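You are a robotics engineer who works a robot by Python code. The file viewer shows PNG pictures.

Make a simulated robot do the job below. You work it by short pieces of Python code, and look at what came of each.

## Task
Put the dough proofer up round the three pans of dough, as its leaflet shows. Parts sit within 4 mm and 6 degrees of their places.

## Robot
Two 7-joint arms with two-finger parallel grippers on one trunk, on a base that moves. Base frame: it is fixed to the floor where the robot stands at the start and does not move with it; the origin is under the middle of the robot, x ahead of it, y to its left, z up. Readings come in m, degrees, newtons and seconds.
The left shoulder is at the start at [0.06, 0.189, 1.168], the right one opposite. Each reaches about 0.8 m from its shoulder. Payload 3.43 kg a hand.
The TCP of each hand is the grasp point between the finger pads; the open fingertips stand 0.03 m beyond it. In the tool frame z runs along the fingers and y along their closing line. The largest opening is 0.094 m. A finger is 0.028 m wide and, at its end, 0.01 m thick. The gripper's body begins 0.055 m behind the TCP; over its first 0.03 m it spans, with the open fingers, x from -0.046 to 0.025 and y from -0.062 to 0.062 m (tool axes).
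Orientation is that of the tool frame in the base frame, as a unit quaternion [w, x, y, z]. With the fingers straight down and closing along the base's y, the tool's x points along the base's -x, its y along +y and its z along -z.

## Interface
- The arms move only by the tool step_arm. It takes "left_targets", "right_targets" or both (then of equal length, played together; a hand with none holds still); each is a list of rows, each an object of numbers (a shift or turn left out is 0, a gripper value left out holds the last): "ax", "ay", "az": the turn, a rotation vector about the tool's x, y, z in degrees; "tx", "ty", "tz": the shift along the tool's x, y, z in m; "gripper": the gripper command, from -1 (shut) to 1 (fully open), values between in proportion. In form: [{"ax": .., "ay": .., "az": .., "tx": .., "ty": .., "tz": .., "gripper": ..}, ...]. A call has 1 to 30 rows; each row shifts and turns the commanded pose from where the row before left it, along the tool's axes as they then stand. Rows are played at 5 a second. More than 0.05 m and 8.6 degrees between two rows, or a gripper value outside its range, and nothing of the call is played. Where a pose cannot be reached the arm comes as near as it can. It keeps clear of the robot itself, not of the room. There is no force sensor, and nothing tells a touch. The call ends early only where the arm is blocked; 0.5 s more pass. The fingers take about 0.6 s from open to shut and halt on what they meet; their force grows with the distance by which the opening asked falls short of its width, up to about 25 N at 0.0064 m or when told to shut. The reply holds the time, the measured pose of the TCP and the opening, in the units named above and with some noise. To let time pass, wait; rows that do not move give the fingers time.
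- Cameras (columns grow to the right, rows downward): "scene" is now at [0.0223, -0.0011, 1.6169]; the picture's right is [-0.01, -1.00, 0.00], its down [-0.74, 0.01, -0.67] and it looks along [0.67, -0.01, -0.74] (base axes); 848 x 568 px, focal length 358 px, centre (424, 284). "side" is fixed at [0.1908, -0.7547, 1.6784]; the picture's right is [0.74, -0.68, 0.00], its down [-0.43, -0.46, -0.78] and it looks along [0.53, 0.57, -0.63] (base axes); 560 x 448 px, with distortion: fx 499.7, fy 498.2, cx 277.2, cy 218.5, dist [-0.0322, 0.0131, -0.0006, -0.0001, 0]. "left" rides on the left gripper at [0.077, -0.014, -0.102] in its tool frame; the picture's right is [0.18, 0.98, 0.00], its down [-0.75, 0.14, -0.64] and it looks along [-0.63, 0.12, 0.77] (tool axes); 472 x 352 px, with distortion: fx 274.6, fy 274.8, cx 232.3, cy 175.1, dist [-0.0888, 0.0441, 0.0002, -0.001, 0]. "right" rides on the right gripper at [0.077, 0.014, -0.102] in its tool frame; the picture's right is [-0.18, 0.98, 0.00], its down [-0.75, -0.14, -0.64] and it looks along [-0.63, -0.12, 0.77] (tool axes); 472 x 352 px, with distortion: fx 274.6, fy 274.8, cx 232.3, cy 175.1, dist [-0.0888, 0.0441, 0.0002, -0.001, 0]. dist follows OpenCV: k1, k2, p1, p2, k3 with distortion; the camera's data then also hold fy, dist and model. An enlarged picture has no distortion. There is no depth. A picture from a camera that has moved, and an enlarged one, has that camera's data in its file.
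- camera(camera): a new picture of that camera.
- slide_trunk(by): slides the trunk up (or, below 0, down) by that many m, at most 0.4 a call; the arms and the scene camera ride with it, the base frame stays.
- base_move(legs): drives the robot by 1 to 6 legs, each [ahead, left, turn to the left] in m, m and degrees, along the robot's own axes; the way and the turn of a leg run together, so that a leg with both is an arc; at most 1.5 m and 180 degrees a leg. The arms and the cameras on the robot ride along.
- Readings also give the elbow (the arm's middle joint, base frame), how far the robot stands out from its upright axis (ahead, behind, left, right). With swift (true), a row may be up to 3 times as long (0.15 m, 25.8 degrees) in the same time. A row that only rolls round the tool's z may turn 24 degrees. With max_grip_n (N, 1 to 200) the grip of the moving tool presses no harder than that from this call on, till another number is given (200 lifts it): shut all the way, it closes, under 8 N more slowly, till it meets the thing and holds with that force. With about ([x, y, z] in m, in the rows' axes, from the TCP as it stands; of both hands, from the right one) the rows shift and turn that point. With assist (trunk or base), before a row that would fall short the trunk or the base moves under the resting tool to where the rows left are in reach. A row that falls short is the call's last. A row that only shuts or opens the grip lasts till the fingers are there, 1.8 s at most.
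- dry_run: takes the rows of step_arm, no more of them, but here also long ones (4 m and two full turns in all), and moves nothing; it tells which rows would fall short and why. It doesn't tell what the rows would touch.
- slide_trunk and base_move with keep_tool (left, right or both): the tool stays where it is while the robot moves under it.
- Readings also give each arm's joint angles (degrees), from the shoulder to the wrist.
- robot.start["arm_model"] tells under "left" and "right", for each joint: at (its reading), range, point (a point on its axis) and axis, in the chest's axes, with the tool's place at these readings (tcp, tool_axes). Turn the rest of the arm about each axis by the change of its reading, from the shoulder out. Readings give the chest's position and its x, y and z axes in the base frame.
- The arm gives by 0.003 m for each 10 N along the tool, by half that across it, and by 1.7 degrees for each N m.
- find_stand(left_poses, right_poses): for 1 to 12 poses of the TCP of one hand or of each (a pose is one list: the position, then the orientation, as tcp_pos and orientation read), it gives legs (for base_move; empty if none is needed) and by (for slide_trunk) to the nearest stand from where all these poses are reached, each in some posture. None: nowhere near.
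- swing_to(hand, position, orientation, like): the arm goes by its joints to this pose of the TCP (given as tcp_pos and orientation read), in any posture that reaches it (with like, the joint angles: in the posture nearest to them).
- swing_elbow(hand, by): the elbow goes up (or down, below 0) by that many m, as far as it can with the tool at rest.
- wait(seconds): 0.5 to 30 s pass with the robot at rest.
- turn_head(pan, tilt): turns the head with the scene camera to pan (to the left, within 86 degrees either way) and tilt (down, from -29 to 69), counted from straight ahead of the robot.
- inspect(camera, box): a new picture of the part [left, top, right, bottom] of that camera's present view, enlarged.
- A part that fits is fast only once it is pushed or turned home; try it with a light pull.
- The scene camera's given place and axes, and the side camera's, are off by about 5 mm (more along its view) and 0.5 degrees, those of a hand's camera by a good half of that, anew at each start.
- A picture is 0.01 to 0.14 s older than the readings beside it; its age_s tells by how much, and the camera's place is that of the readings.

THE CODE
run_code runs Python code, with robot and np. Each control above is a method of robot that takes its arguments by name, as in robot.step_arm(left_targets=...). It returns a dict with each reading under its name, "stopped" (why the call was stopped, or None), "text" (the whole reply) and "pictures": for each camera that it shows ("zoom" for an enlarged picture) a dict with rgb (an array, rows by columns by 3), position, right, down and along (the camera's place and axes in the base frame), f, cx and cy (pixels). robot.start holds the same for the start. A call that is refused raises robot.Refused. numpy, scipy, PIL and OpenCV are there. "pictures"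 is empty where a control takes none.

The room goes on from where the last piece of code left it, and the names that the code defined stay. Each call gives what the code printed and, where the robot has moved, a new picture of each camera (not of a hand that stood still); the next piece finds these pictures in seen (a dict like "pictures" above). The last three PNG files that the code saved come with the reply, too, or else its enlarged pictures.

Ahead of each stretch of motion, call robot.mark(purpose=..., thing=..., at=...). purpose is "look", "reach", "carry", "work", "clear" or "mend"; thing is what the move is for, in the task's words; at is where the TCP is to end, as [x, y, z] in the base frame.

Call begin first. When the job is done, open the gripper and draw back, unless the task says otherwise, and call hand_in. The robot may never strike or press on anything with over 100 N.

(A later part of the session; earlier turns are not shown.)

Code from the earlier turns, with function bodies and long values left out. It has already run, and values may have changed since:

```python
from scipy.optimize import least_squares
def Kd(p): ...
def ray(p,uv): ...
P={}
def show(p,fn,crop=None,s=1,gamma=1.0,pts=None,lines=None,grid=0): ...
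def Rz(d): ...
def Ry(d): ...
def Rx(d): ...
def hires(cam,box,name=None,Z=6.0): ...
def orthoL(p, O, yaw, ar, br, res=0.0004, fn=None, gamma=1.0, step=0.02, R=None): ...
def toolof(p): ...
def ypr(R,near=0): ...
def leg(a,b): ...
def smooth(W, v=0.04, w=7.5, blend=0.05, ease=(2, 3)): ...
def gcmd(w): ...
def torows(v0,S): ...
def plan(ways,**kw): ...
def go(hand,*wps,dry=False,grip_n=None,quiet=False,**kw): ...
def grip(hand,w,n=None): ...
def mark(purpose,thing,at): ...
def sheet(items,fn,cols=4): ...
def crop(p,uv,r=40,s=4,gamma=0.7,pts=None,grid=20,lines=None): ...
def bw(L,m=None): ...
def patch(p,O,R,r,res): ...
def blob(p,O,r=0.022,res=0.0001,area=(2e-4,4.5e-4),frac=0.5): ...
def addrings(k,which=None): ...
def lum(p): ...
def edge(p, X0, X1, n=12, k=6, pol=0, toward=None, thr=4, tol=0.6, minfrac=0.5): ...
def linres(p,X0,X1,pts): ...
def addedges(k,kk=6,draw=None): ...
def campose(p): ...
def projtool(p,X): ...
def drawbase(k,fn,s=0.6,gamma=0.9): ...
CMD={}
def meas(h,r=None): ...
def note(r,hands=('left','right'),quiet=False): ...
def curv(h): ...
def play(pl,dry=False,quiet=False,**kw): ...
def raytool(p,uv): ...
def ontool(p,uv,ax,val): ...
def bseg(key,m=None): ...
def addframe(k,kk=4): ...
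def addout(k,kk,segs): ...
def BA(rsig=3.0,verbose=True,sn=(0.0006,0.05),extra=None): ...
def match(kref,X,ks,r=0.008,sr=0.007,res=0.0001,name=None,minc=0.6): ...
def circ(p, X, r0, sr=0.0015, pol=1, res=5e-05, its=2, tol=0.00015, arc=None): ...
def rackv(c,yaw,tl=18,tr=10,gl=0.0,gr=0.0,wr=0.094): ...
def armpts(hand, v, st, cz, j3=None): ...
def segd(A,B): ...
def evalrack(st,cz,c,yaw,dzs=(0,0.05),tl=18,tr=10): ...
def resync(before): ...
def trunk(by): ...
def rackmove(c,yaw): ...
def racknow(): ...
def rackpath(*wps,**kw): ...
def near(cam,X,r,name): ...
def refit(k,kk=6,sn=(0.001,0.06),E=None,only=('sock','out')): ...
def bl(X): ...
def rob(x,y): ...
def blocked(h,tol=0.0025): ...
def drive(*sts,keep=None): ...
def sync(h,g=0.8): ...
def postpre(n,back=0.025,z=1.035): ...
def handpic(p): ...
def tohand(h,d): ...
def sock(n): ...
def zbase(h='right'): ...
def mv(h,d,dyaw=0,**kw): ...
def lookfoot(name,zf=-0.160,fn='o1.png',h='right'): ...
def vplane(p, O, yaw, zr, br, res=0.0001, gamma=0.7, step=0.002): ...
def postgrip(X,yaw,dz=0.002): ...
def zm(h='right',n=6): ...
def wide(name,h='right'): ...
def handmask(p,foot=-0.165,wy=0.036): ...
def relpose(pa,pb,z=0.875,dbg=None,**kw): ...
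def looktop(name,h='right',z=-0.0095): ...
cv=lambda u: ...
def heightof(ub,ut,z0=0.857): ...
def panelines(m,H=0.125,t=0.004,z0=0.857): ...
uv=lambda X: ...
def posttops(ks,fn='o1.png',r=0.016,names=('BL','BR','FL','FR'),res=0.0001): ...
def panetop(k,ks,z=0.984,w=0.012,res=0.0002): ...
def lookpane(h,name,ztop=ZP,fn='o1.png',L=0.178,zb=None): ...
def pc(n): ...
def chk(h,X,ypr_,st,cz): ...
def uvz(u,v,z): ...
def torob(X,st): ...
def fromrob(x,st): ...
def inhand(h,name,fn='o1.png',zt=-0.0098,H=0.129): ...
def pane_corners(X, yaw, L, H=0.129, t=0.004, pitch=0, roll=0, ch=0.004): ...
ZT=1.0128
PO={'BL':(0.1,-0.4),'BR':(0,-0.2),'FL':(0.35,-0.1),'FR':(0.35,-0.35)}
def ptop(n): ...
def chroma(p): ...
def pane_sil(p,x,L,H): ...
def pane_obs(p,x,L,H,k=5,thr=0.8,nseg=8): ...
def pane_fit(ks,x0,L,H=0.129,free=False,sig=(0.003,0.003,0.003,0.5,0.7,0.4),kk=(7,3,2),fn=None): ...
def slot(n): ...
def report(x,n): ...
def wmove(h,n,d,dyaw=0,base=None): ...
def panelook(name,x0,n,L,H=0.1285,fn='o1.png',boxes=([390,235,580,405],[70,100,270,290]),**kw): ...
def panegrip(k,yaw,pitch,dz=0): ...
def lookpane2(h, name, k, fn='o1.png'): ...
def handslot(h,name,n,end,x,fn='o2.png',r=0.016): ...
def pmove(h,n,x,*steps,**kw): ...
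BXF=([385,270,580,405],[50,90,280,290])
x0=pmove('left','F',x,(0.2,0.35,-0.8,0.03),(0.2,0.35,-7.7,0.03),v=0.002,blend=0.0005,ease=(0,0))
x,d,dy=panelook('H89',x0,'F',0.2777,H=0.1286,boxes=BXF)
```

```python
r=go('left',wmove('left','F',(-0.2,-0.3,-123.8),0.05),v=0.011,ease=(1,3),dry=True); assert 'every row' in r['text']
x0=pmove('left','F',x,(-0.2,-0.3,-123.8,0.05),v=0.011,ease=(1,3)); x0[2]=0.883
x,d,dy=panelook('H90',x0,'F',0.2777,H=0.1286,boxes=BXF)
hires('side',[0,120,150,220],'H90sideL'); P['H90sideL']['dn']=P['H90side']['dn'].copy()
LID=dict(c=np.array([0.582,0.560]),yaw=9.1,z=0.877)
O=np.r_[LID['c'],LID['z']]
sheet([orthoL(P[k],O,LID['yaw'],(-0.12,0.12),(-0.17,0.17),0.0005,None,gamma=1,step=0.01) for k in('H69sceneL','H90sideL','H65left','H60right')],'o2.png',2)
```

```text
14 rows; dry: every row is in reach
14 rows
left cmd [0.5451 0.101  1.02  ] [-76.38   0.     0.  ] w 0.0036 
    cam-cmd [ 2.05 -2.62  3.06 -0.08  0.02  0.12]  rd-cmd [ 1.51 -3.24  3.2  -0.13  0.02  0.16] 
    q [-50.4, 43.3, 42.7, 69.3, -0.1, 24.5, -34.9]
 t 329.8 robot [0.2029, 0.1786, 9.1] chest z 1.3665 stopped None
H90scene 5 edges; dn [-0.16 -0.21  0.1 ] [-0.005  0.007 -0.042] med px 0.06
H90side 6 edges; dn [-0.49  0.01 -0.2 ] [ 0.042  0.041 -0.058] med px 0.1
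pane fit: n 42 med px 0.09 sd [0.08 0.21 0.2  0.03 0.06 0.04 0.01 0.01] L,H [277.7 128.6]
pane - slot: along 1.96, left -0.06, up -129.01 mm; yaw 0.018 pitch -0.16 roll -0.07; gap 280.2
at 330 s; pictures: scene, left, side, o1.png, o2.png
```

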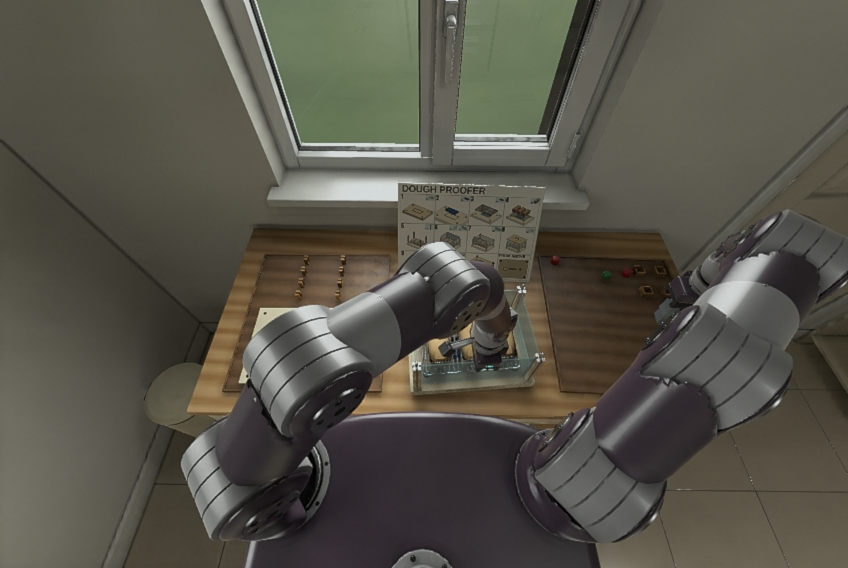

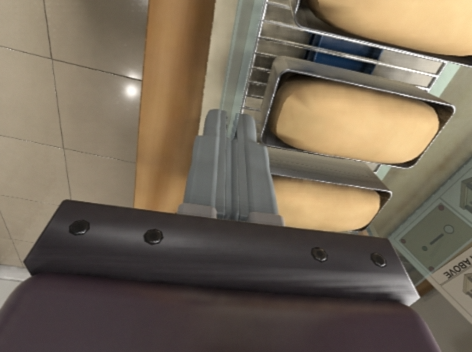

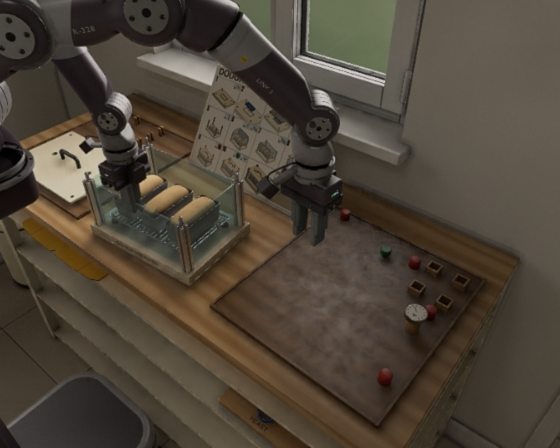

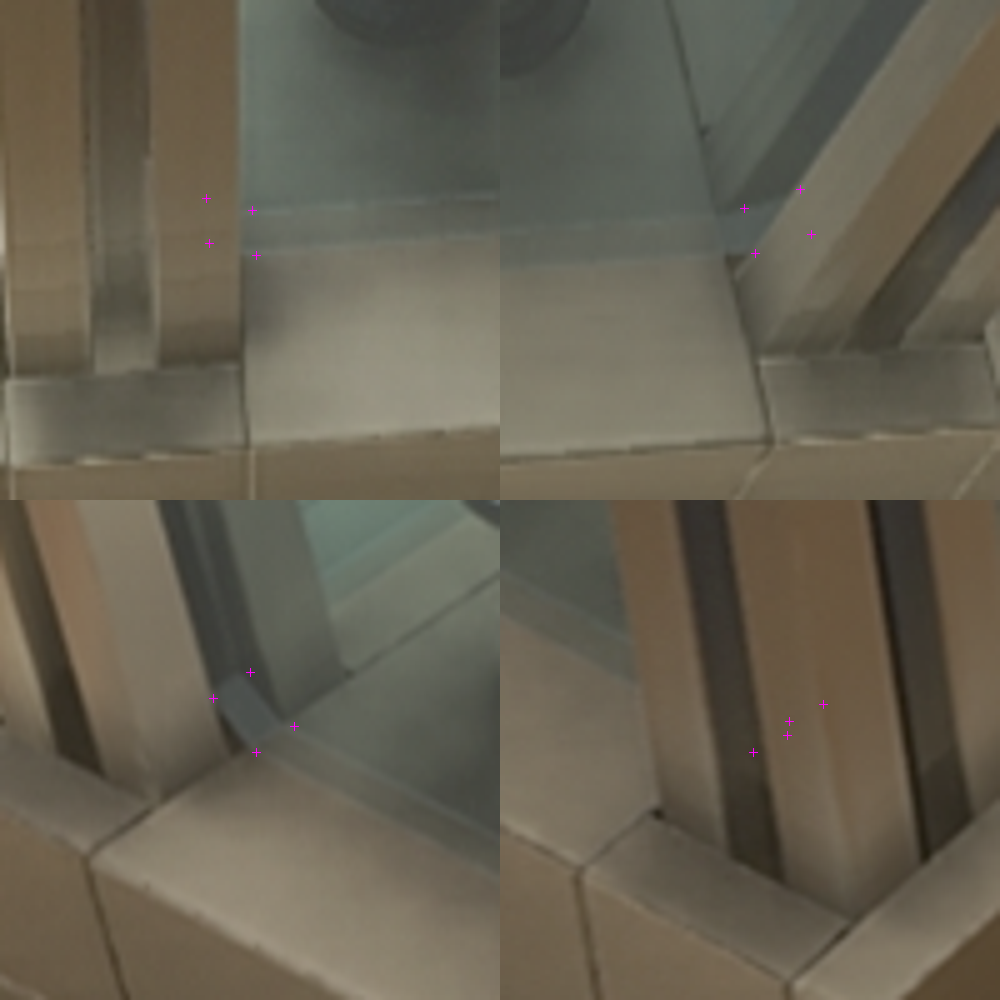

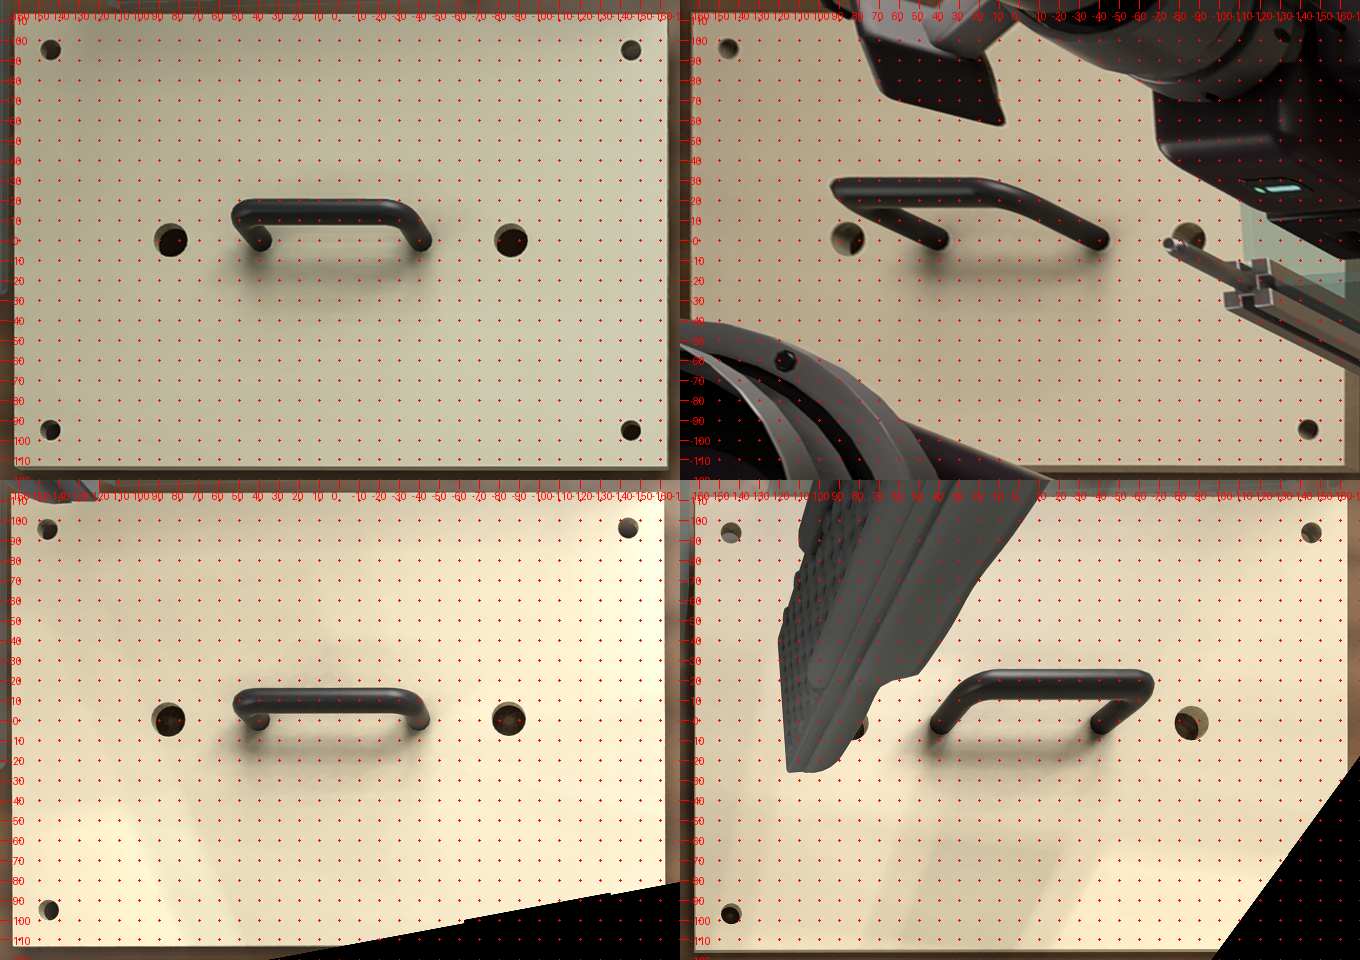

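```python
c=CMD['left'].copy(); mark('clear','long pane',(c[0],c[1],1.09))
grip('left',0.032)
LID['c']=LID['c']+(Rz(9.1)@np.array([-0.0002,-0.0002,0]))[:2]
G=np.r_[LID['c'],0.925]-np.array([0.001,-0.002,0.002]); yl=9.1-90
pl=plan({'left':[(c[0],c[1],1.088),(0.572,0.36,1.088,-79,0,0,0.036),(G[0]-0.002,G[1]-0.04,1.02,yl,0,0,0.04),(G[0],G[1],0.985,yl),(G[0],G[1],G[2]+0.034,yl)]},v=0.036,blend=0.014)
print(pl['left'][1].round(3)); r=play(pl,dry=True); assert 'every row' in r['text']
mark('reach','lid',G); play(pl)
def lookbar(name,zbar=0.909):
    p=hires('left',[100,0,370,250],name); t,R=toolof(p); yw=ypr(R,CMD['left'][3])[0]; a,b=meas('left'); dz=(a[2]-b[2])/2
    I1=orthoL(p,np.r_[t[:2],zbar+dz],yw-90,(-0.016,0.016),(-0.06,0.07),0.0001,None,gamma=0.7,step=0.002)
    I2=orthoL(p,np.r_[t[:2],0.877+dz],yw-90,(-0.016,0.016),(-0.03,0.1),0.0001,None,gamma=0.9,step=0.002)
    sheet([I1,I2],'o1.png',1); print('TCP z',t[2]-dz)
lookbar('H91left')
```

```text
left cmd [0.5451 0.101  1.02  ] [-76.38   0.     0.  ] w 0.0315 
    cam-cmd [ 1.81 -2.67  0.95 -0.11  0.03  0.06]  rd-cmd [ 2.31 -3.74  1.2  -0.13  0.02  0.16] 
    q [-50.4, 43.6, 42.7, 69.1, -0.2, 24.5, -34.8]
 t 330.6 robot [0.2029, 0.1786, 9.1] chest z 1.3663 stopped None
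[[  0.545   0.101   1.032 -76.38    0.      0.      0.032]
 [  0.545   0.101   1.055 -76.38    0.      0.      0.032]
 [  0.546   0.108   1.087 -76.454   0.      0.      0.032]
 [  0.549   0.143   1.088 -76.805   0.      0.      0.033]
 [  0.553   0.178   1.088 -77.158   0.      0.      0.033]
 [  0.557   0.213   1.088 -77.51    0.      0.      0.034]
 [  0.56    0.248   1.088 -77.862   0.      0.      0.034]
 [  0.564   0.282   1.088 -78.215   0.      0.      0.035]
 [  0.568   0.317   1.088 -78.567   0.      0.      0.035]
 [  0.571   0.352   1.088 -78.92    0.      0.      0.036]
 [  0.573   0.385   1.077 -79.296   0.      0.      0.037]
 [  0.574   0.417   1.064 -79.675   0.      0.      0.037]
 [  0.576   0.45    1.05  -80.054   0.      0.      0.038]
 [  0.577   0.482   1.037 -80.432   0.      0.      0.039]
 [  0.579   0.514   1.023 -80.805   0.      0.      0.04 ]
 [  0.58    0.542   1.002 -80.9     0.      0.      0.04 ]
 [  0.581   0.559   0.983 -80.9     0.      0.      0.04 ]
 [  0.581   0.562   0.966 -80.9     0.      0.      0.04 ]
 [  0.581   0.562   0.957 -80.9     0.      0.      0.04 ]]
19 rows; dry: every row is in reach
19 rows
left cmd [0.5808 0.5618 0.957 ] [-80.9   0.    0. ] w 0.0393 
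    cam-cmd [ 2.34 -0.25  2.43 -0.03 -0.02 -0.16]  rd-cmd [ 0.27 -0.07  2.9  -0.02 -0.03 -0.32] 
    q [19.4, 52.3, 44.1, 66.2, -0.1, 17.4, -109.1]
 t 334.7 robot [0.2029, 0.1786, 9.1] chest z 1.3681 stopped None
TCP z 0.9596669834872806
at 335 s; pictures: scene, left, side, o1.png
```

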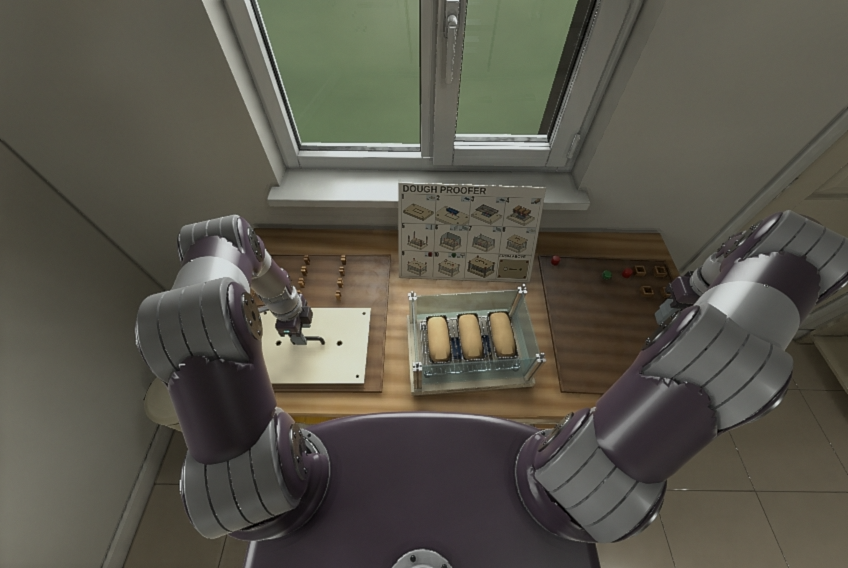

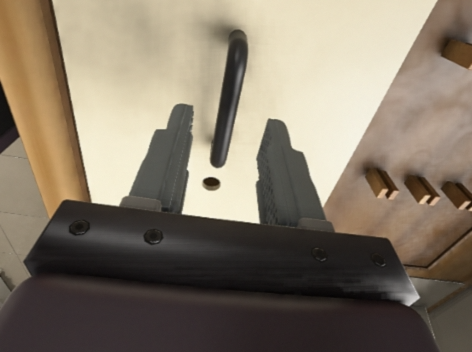

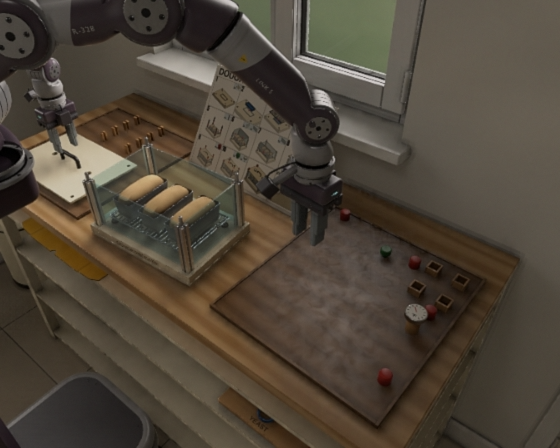

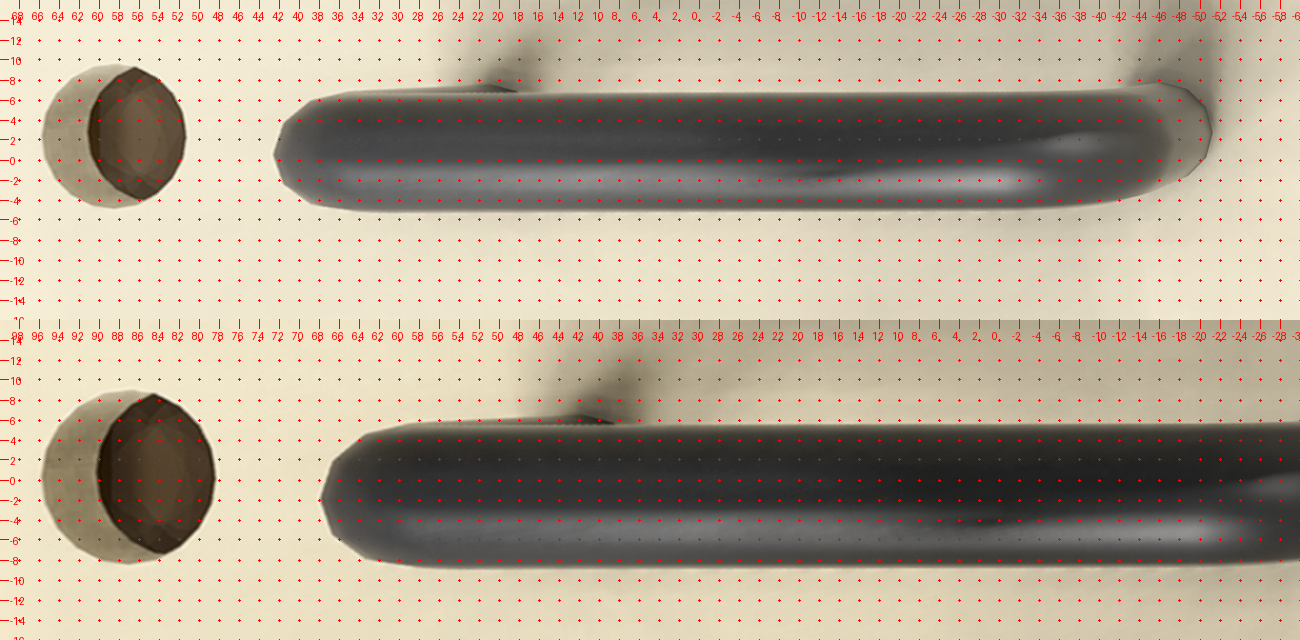

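```python
go('left',mv('left',(1.8,-0.7,-16),0.1),mv('left',(1.8,-0.7,-34.7),0.1),v=0.012,blend=0.004)
lookbar('H92left')
hires('scene',[390,270,560,405],'H92scene'); hires('side',[70,130,270,290],'H92side'); refit('H92scene'); refit('H92side')
posttops(['H92scene','H92side'],'o2.png')
```

```text
6 rows
left cmd [0.5804 0.5599 0.9223] [-80.8   0.    0. ] w 0.0393 
    cam-cmd [ 0.71 -1.88  1.65 -0.19 -0.05  0.04]  rd-cmd [ 0.37 -2.28  2.   -0.12 -0.1  -0.24] 
    q [19.0, 59.2, 43.3, 61.6, -0.2, 15.9, -108.6]
 t 336.4 robot [0.2029, 0.1786, 9.1] chest z 1.3681 stopped None
TCP z 0.9241229022095852
H92scene 10 edges; dn [-0.03 -0.08  0.2 ] [-0.015  0.017 -0.022] med px 0.12
H92side 6 edges; dn [-0.48  0.02 -0.19] [ 0.039  0.042 -0.054] med px 0.11
at 336 s; pictures: scene, left, side, o1.png, o2.png
```

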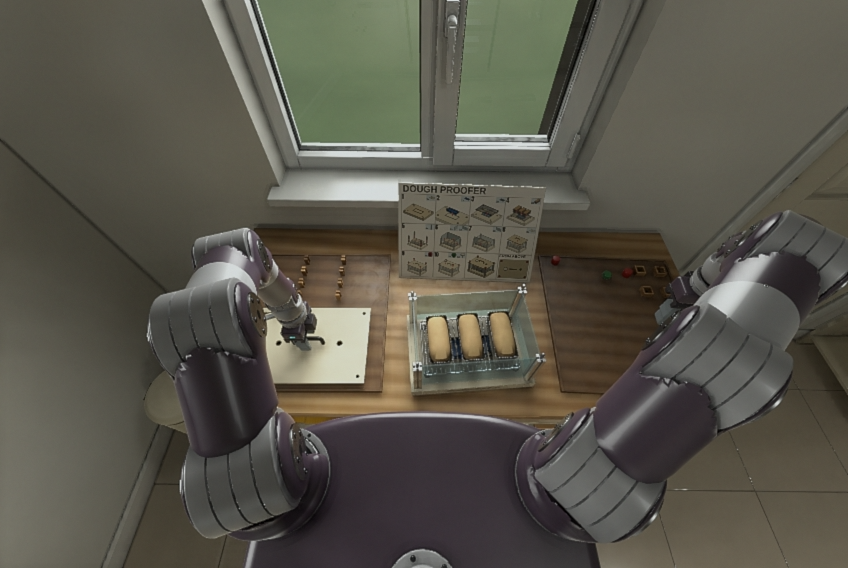

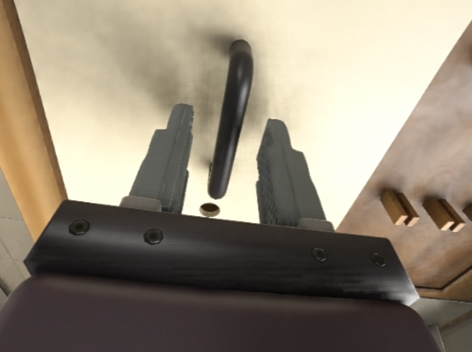

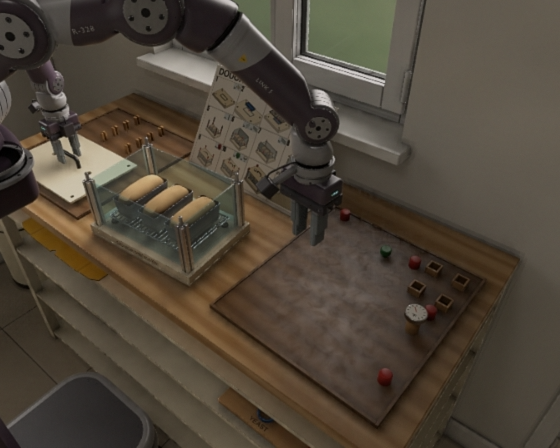

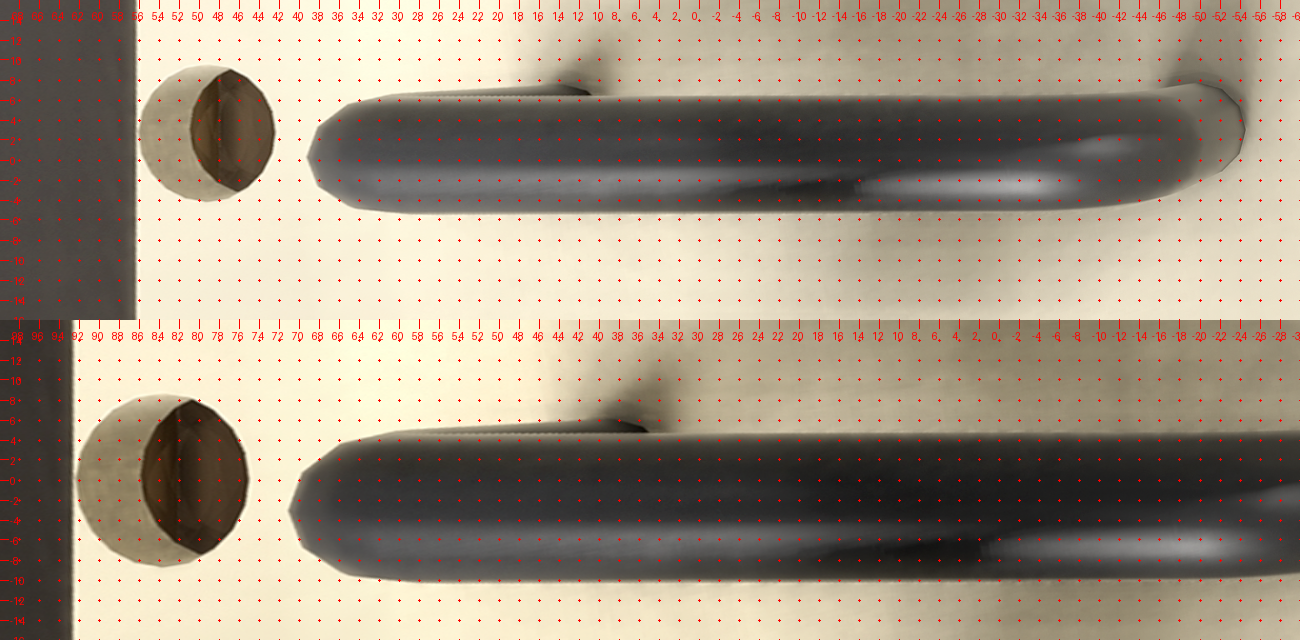

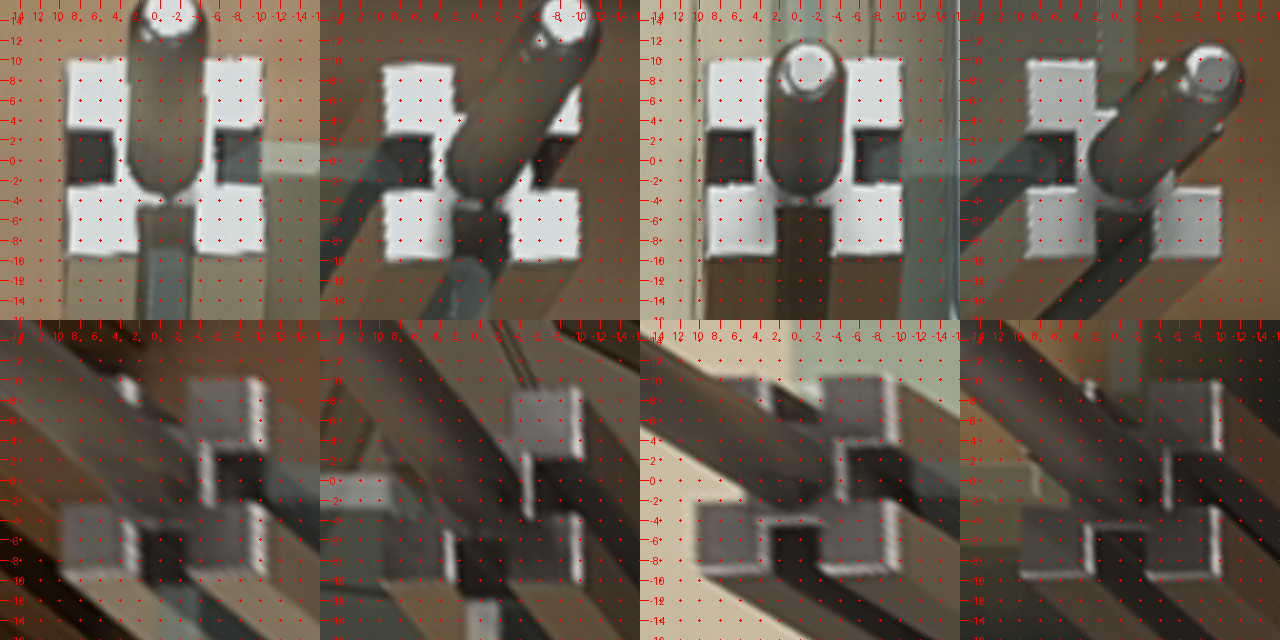

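```python
grip('left',0,n=25)
c=CMD['left'].copy(); LC=np.mean([ptop(n) for n in PO],0)
mark('carry','lid',(LC[0],LC[1],1.066))
go('left',(c[0],c[1],1.105),v=0.022,ease=(3,2))
def lidpts(x,L): return x[:3]+np.array(L)@(Rz(x[3])@Ry(-x[4])@Rx(x[5])).T
HOLES=[(0.095,0.145,0.005),(0.095,-0.145,0.005),(-0.095,0.145,0.005),(-0.095,-0.145,0.005),(0,0.085,0.0085),(0,-0.085,0.0085)]
def lid_fit(ks,x0,kk=(10,4,2.5),fn=None,ha=0.113,hb=0.163):
    x=np.r_[x0[:6],ha,hb]; xp=x.copy(); sg=np.array([0.004,0.004,0.004,1,1.5,1.5,0.0005,0.0005])
    def segs(x):
        C=np.array([[x[6],x[7],0],[x[6],-x[7],0],[-x[6],-x[7],0],[-x[6],x[7],0]]); o=[]
        for i in range(4):
            for j in range(4): o.append(lidpts(x,[C[i]+(C[(i+1)%4]-C[i])*t for t in(0.02+j*0.24,0.02+(j+1)*0.24)]))
        return o
    for k in kk:
        E=[]
        for q in ks:
            for i,s in enumerate(segs(x)):
                e=edge(P[q],s[0],s[1],n=14,k=k,pol=1,toward=x[:3],thr=3,minfrac=0.6)
                if e is not None: E.append((P[q],i,e))
        def f(x):
            S=segs(x); r=[]
            for p,i,e in E:
                for u in e: t,v=ray(p,u); n=np.cross(S[i][0]-t,S[i][1]-t); r.append(v@n/np.linalg.norm(n)*p['f']/0.4)
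            return np.r_[r,(x-xp)/sg]
        o=least_squares(f,x,x_scale=sg,loss='cauchy'); x=o.x
    cov=np.linalg.inv(o.jac.T@o.jac)
    print('lid fit: n',len(E),'med px',np.median(np.abs(o.fun[:2*len(E)]*0.4)).round(2),'sd',(np.sqrt(np.diag(cov))*np.r_[[1000]*3,1,1,1,1000,1000]).round(2),'dims',(x[6:]*1000).round(2),'\n   x',x[:6])
    if fn:
        R=Rz(x[3])@Ry(-x[4])@Rx(x[5])
        sheet([orthoL(P[q],lidpts(x,[[h[0],h[1],0]])[0],0,(-0.012,0.012),(-0.012,0.012),0.00008,None,gamma=1,step=0.002,R=R) for q in ks for h in HOLES[:4]],fn,4)
    return x
hires('scene',[190,270,390,420],'H93scene'); hires('side',[0,20,140,200],'H93side'); P['H93scene']['dn']=P['H92scene']['dn'].copy(); P['H93side']['dn']=P['H92side']['dn'].copy()
a,b=meas('left'); Tm=(a+b)/2
xl=lid_fit(['H93scene','H93side'],np.r_[Tm[:3]+[0,0.0013,-0.047],Tm[3]+90,0,0],fn='o1.png'); print(Tm)
wide('H93left','left'); show(P['H93left'],'o2.png',s=0.5)
```

```text
left cmd [0.5804 0.5599 0.9223] [-80.8   0.    0. ] w 0.0114 
    cam-cmd [ 0.56 -1.68  1.76 -0.14 -0.1  -0.02]  rd-cmd [ 0.37 -2.08  2.2  -0.12 -0.1  -0.24] 
    q [19.0, 59.2, 43.3, 61.6, -0.4, 16.0, -108.4]
 t 336.9 robot [0.2029, 0.1786, 9.1] chest z 1.3681 stopped None
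11 rows
left cmd [0.5804 0.5599 1.105 ] [-80.8   0.    0. ] w 0.0114 
    cam-cmd [ 2.88 -0.67  2.02 -0.12 -0.02 -0.21]  rd-cmd [ 3.37 -0.48  0.8  -0.12 -0.1  -0.24] 
    q [19.0, 25.7, 42.9, 81.8, -0.2, 29.7, -108.6]
 t 339.4 robot [0.2029, 0.1786, 9.1] chest z 1.3617 stopped None
lid fit: n 20 med px 0.04 sd [0.1  0.14 0.11 0.04 0.07 0.04 0.13 0.13] dims [113.08 162.94] 
   x [ 0.5842  0.5602  1.0599  9.0012 -0.1663  0.087 ]
[  0.5836   0.5593   1.1064 -80.9163  -0.0594  -0.2228]
at 339 s; pictures: scene, left, side, o1.png, o2.png
```

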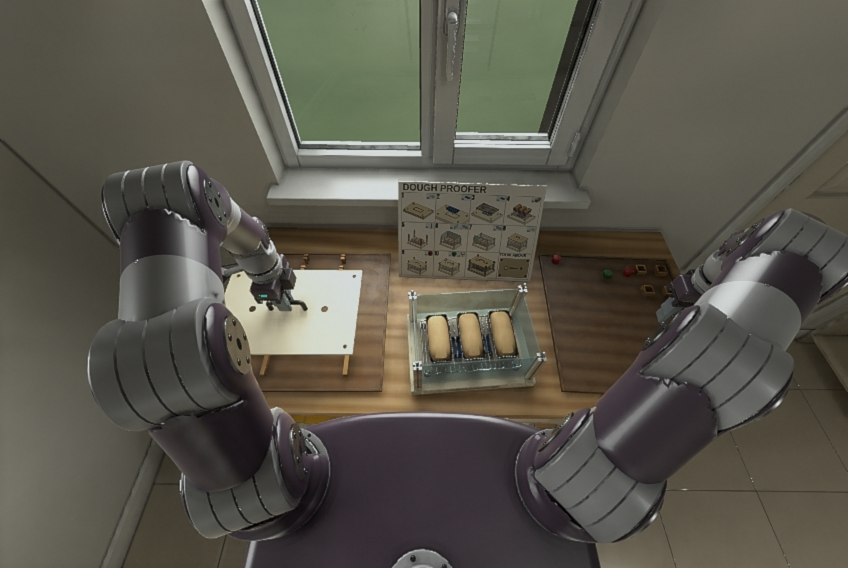

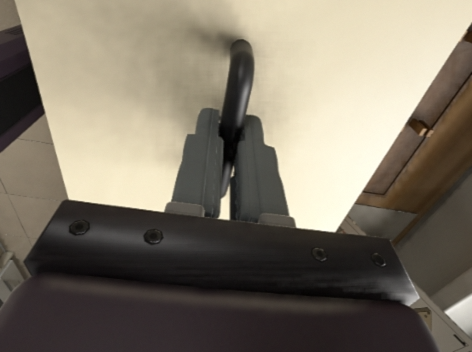

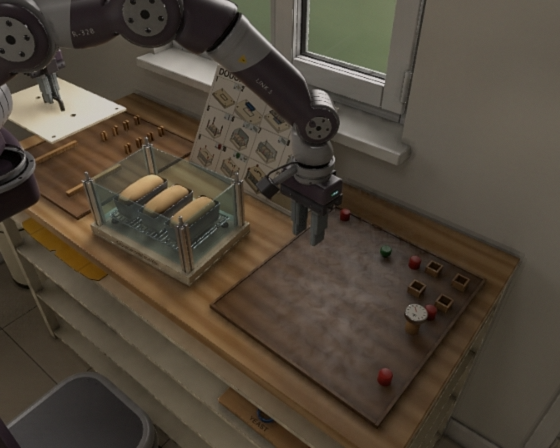

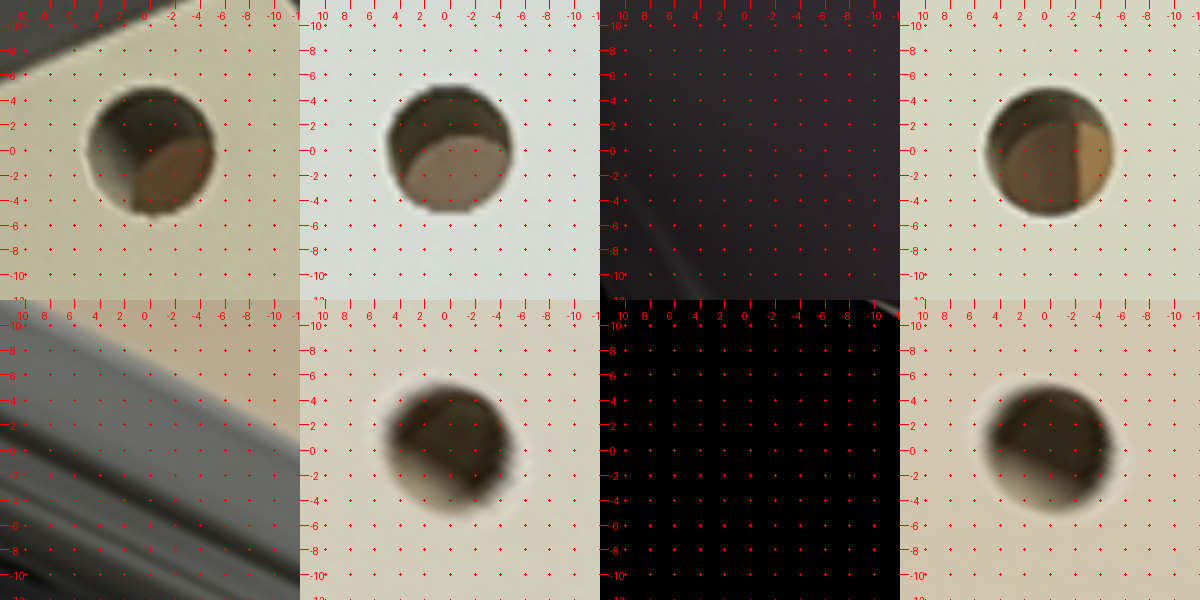

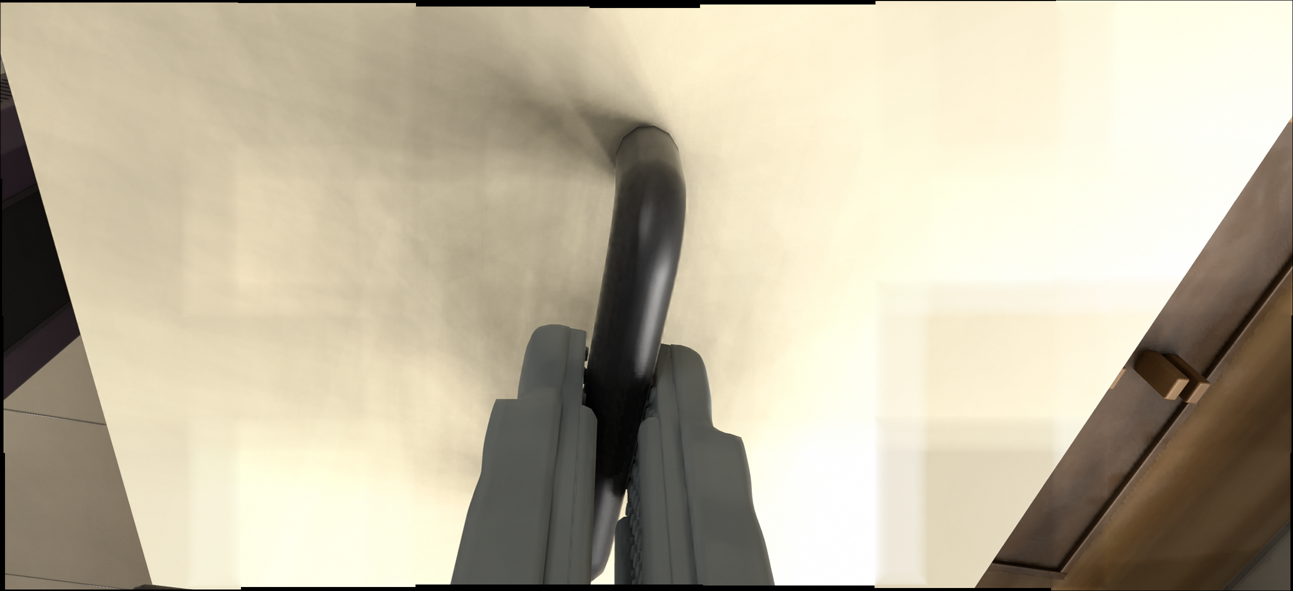

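```python
c=CMD['left'].copy(); YL=np.mean([slot('L')[1],slot('R')[1],slot('B')[1]+90,slot('F')[1]+90]); print(LC,YL)
T=c[:3]+np.r_[LC[:2]-xl[:2],0]; yT=c[3]+YL-xl[3]
pl=plan({'left':[(T[0]-0.004,T[1]+0.03,1.106,yT),(T[0],T[1],1.102,yT),(T[0],T[1],1.091,yT)]},v=0.028,blend=0.008,ease=(3,2))
r=play(pl,dry=True); assert 'every row' in r['text']
play(pl)
BXD=([385,260,570,410],[60,110,280,290])
def lidlook(name,x0,fn='o1.png'):
    hires('scene',BXD[0],name+'scene'); hires('side',BXD[1],name+'side'); ks=[name+'scene',name+'side']
    for k in ks: refit(k)
    x=lid_fit(ks,x0,fn=fn); d=Rz(-YL)@(x[:3]-LC)*1000
    print('lid - place: a %.2f b %.2f, underside over post tops %.2f; yaw %.3f'%(d[0],d[1],d[2]-6,x[3]-YL))
    for n,h in zip(('BL','BR','FL','FR'),HOLES): print('  ',n,(Rz(-YL)@(lidpts(x,[[h[0],h[1],-0.006]])[0]-ptop(n))*1000).round(2))
    return x,d
x0=xl[:6].copy(); x0[:4]+=CMD['left'][:4]-c[:4]
xl,d=lidlook('H94',x0)
```

```text
[0.6381 0.1211 1.0128] 13.394025650404576
19 rows; dry: every row is in reach
19 rows
left cmd [0.6343 0.1208 1.091 ] [-76.41   0.     0.  ] w 0.0114 
    cam-cmd [ 0.63 -1.54  0.96 -0.02  0.15 -0.17]  rd-cmd [ 1.09 -1.64  1.8   0.05  0.14 -0.18] 
    q [-41.3, 43.6, 32.4, 63.8, 0.3, 40.2, -44.2]
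 t 343.8 robot [0.2029, 0.1786, 9.1] chest z 1.3615 stopped None
H94scene 2 edges; dn [ 0.15 -0.81 -0.01] [-0.046 -0.009 -0.011] med px 0.04
H94side 4 edges; dn [0.13 0.22 0.26] [ 0.008  0.013 -0.03 ] med px 0.24
lid fit: n 26 med px 0.08 sd [0.08 0.05 0.06 0.03 0.05 0.02 0.1  0.04] dims [112.97 162.86] 
   x [ 0.6352  0.1192  1.0457 13.4077 -0.1553 -0.192 ]
lid - place: a -3.29 b -1.22, underside over post tops 26.90; yaw 0.014
   BL [-3.2  -1.11 26.15]
   BR [-3.11 -1.3  27.12]
   FL [-3.45 -1.4  26.67]
   FR [-3.46 -1.15 27.64]
at 344 s; pictures: scene, left, side, o1.png
```

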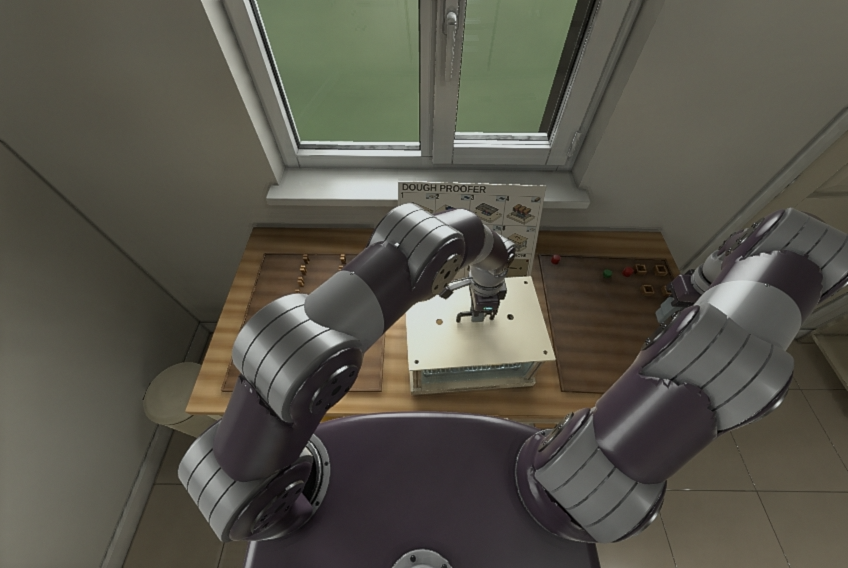

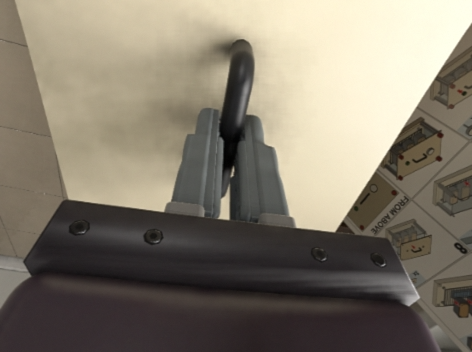

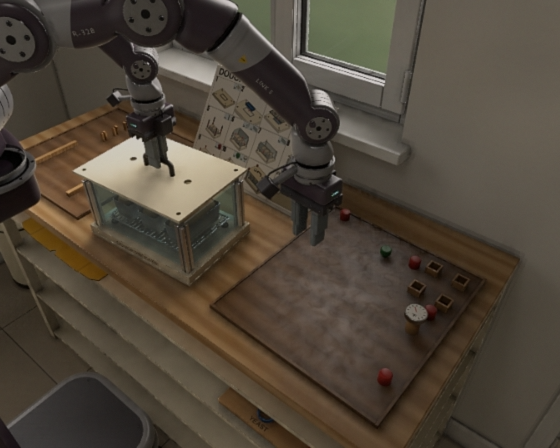

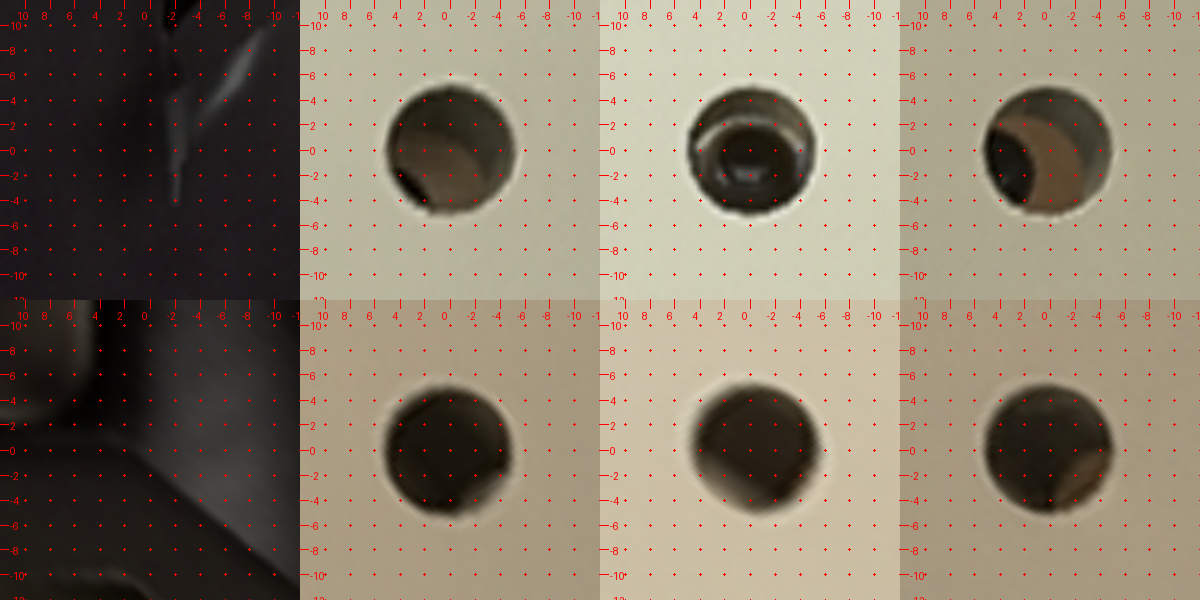

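```python
DNS=np.mean([P[k]['dn'] for k in('H92side','H85side','H78side','H65side')],0); DNH=np.mean([P[k]['dn'] for k in('H92scene','H85scene','H78scene','H65scene')],0)
def lidlook(name,x0,fn='o1.png',new=True):
    ks=[name+'scene',name+'side']
    if new: hires('scene',BXD[0],ks[0]); hires('side',BXD[1],ks[1])
    P[ks[0]]['dn']=DNH.copy(); P[ks[1]]['dn']=DNS.copy()
    x=lid_fit(ks,x0,fn=fn); d=Rz(-YL)@(x[:3]-LC)*1000
    print('lid - place: a %.2f b %.2f, underside over post tops %.2f; yaw %.3f'%(d[0],d[1],d[2]-6,x[3]-YL))
    for n,h in zip(('BL','BR','FL','FR'),HOLES): print('  ',n,(Rz(-YL)@(lidpts(x,[[h[0],h[1],-0.006]])[0]-ptop(n))*1000).round(2))
    return x,d
xl,d=lidlook('H94',xl,None,False)
def lmove(xl,*steps,**kw):
    c=CMD['left'].copy(); go('left',*[tuple(c[:3]+Rz(YL)@np.array(s[:3])/1000)+(c[3]+s[3],) for s in steps],**kw)
    x0=xl[:6].copy(); x0[:4]+=CMD['left'][:4]-c[:4]; return x0
x0=lmove(xl,(-d[0],-d[1],-2.3,0),v=0.002,ease=(0,0))
xl,d=lidlook('H95',x0)
```

```text
lid fit: n 26 med px 0.1 sd [0.08 0.05 0.06 0.03 0.05 0.02 0.1  0.05] dims [113.11 163.06] 
   x [ 0.6351  0.1201  1.0448 13.3917 -0.1761 -0.165 ]
lid - place: a -3.12 b -0.26, underside over post tops 25.97; yaw -0.002
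   BL [-3.   -0.17 25.26]
   BR [-2.99 -0.37 26.09]
   FL [-3.25 -0.41 25.84]
   FR [-3.34 -0.16 26.67]
2 rows
left cmd [0.6373 0.1218 1.0887] [-76.41   0.     0.  ] w 0.0114 
    cam-cmd [ 1.99 -0.71  1.07 -0.11  0.14 -0.08]  rd-cmd [ 1.91 -1.32  0.4   0.05  0.14 -0.18] 
    q [-41.0, 44.4, 32.0, 63.1, 0.3, 40.5, -44.6]
 t 344.6 robot [0.2029, 0.1786, 9.1] chest z 1.3615 stopped None
lid fit: n 25 med px 0.07 sd [0.09 0.06 0.06 0.03 0.05 0.02 0.11 0.05] dims [113.07 163.07] 
   x [ 0.6387  0.1211  1.0433 13.4007 -0.164  -0.1516]
lid - place: a 0.65 b -0.13, underside over post tops 24.53; yaw 0.007
   BL [ 0.76 -0.03 23.88]
   BR [ 0.81 -0.23 24.64]
   FL [ 0.51 -0.3  24.42]
   FR [ 0.46 -0.04 25.19]
at 345 s; pictures: scene, left, side, o1.png
```

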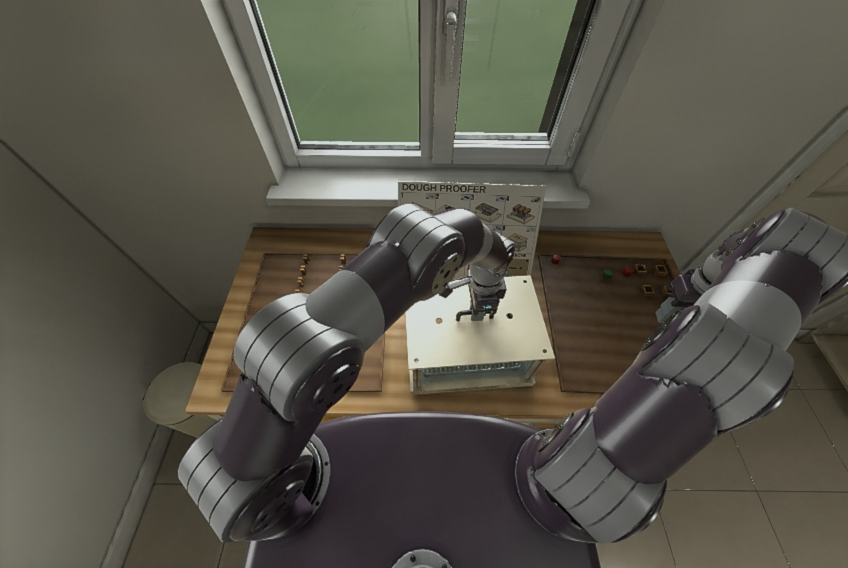

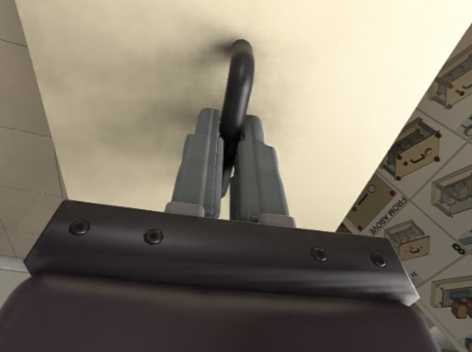

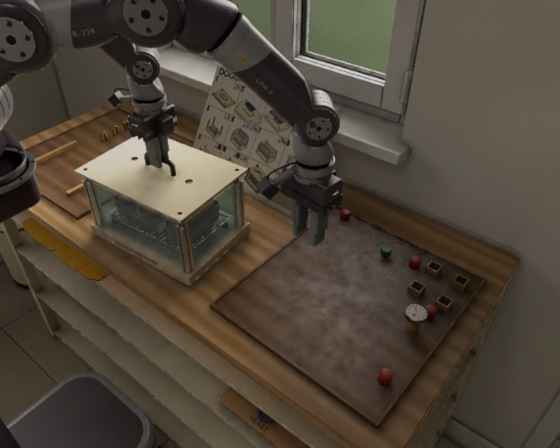

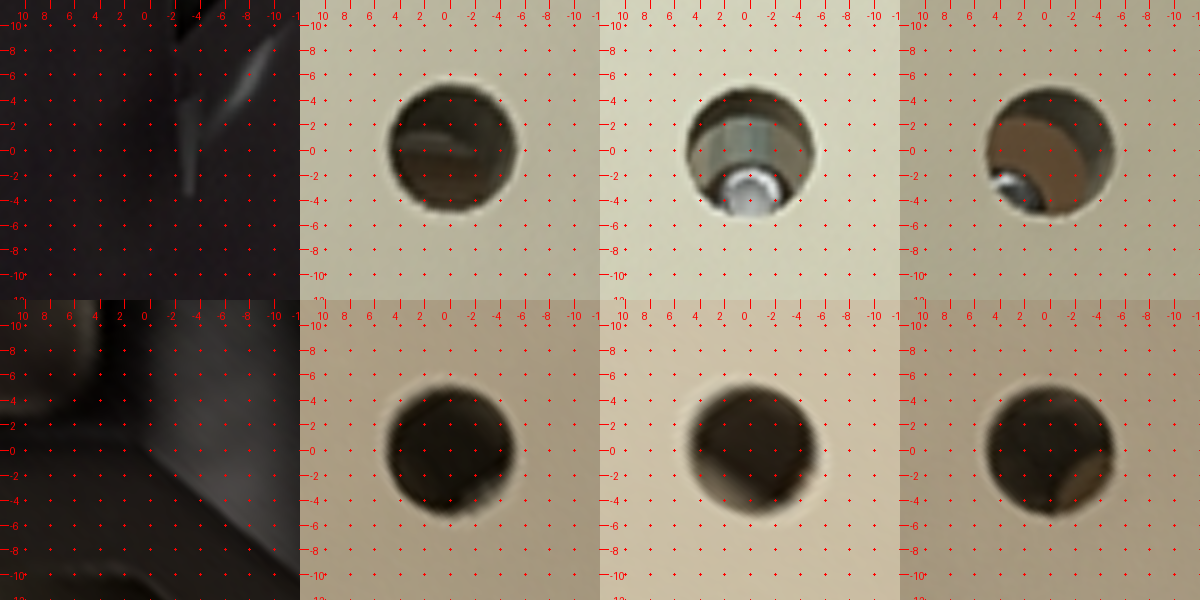

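```python
x0=lmove(xl,(-0.5,0.1,-2,0),(-0.5,0.1,-11,0),v=0.003,blend=0.001,ease=(0,0))
xl,d=lidlook('H96',x0,'o2.png')
if abs(d[2]-6-13.5)<2 and abs(xl[4])<0.6 and abs(xl[5])<0.6:
    x0=lmove(xl,(-d[0]*0.5,-d[1]*0.5,-(d[2]-6)-2.0,0),v=0.004,ease=(0,1)); x0[2]=ZT+0.006
    xl,d=lidlook('H97',x0)
```

```text
4 rows
left cmd [0.6368 0.1218 1.0777] [-76.41   0.     0.  ] w 0.0114 
    cam-cmd [ 1.11 -1.75  1.21 -0.1   0.11 -0.13]  rd-cmd [ 1.12 -2.6   1.2  -0.11  0.14 -0.18] 
    q [-41.1, 45.7, 32.3, 62.5, 0.3, 39.4, -44.5]
 t 345.8 robot [0.2029, 0.1786, 9.1] chest z 1.3615 stopped None
lid fit: n 25 med px 0.07 sd [0.09 0.06 0.07 0.02 0.05 0.02 0.11 0.05] dims [113.   163.06] 
   x [ 0.6374  0.1206  1.032  13.3907 -0.1234 -0.1435]
lid - place: a -0.78 b -0.34, underside over post tops 13.23; yaw -0.003
   BL [-0.64 -0.25 12.66]
   BR [-0.64 -0.44 13.39]
   FL [-0.89 -0.48 13.07]
   FR [-0.99 -0.23 13.8 ]
5 rows
left cmd [0.6371 0.1221 1.0625] [-76.41   0.     0.  ] w 0.0114 
    cam-cmd [ 1.48 -4.74  3.86 -0.11 -0.1  -0.12]  rd-cmd [ 2.48 -3.25  3.63 -0.11 -0.02 -0.16] 
    q [-41.1, 48.0, 32.1, 61.1, 0.1, 38.8, -44.2]
 t 347.1 robot [0.2029, 0.1786, 9.1] chest z 1.3624 stopped None
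lid fit: n 25 med px 0.07 sd [0.09 0.06 0.07 0.02 0.05 0.02 0.11 0.05] dims [113.04 163.07] 
   x [ 0.6384  0.1202  1.0194 13.4199 -0.1349  0.066 ]
lid - place: a 0.06 b -0.96, underside over post tops 0.55; yaw 0.026
   BL [ 0.13 -0.8   0.5 ]
   BR [ 0.27 -1.    0.16]
   FL [-0.12 -1.14  0.94]
   FR [-0.08 -0.88  0.61]
at 347 s; pictures: scene, left, side, o2.png, o1.png
```

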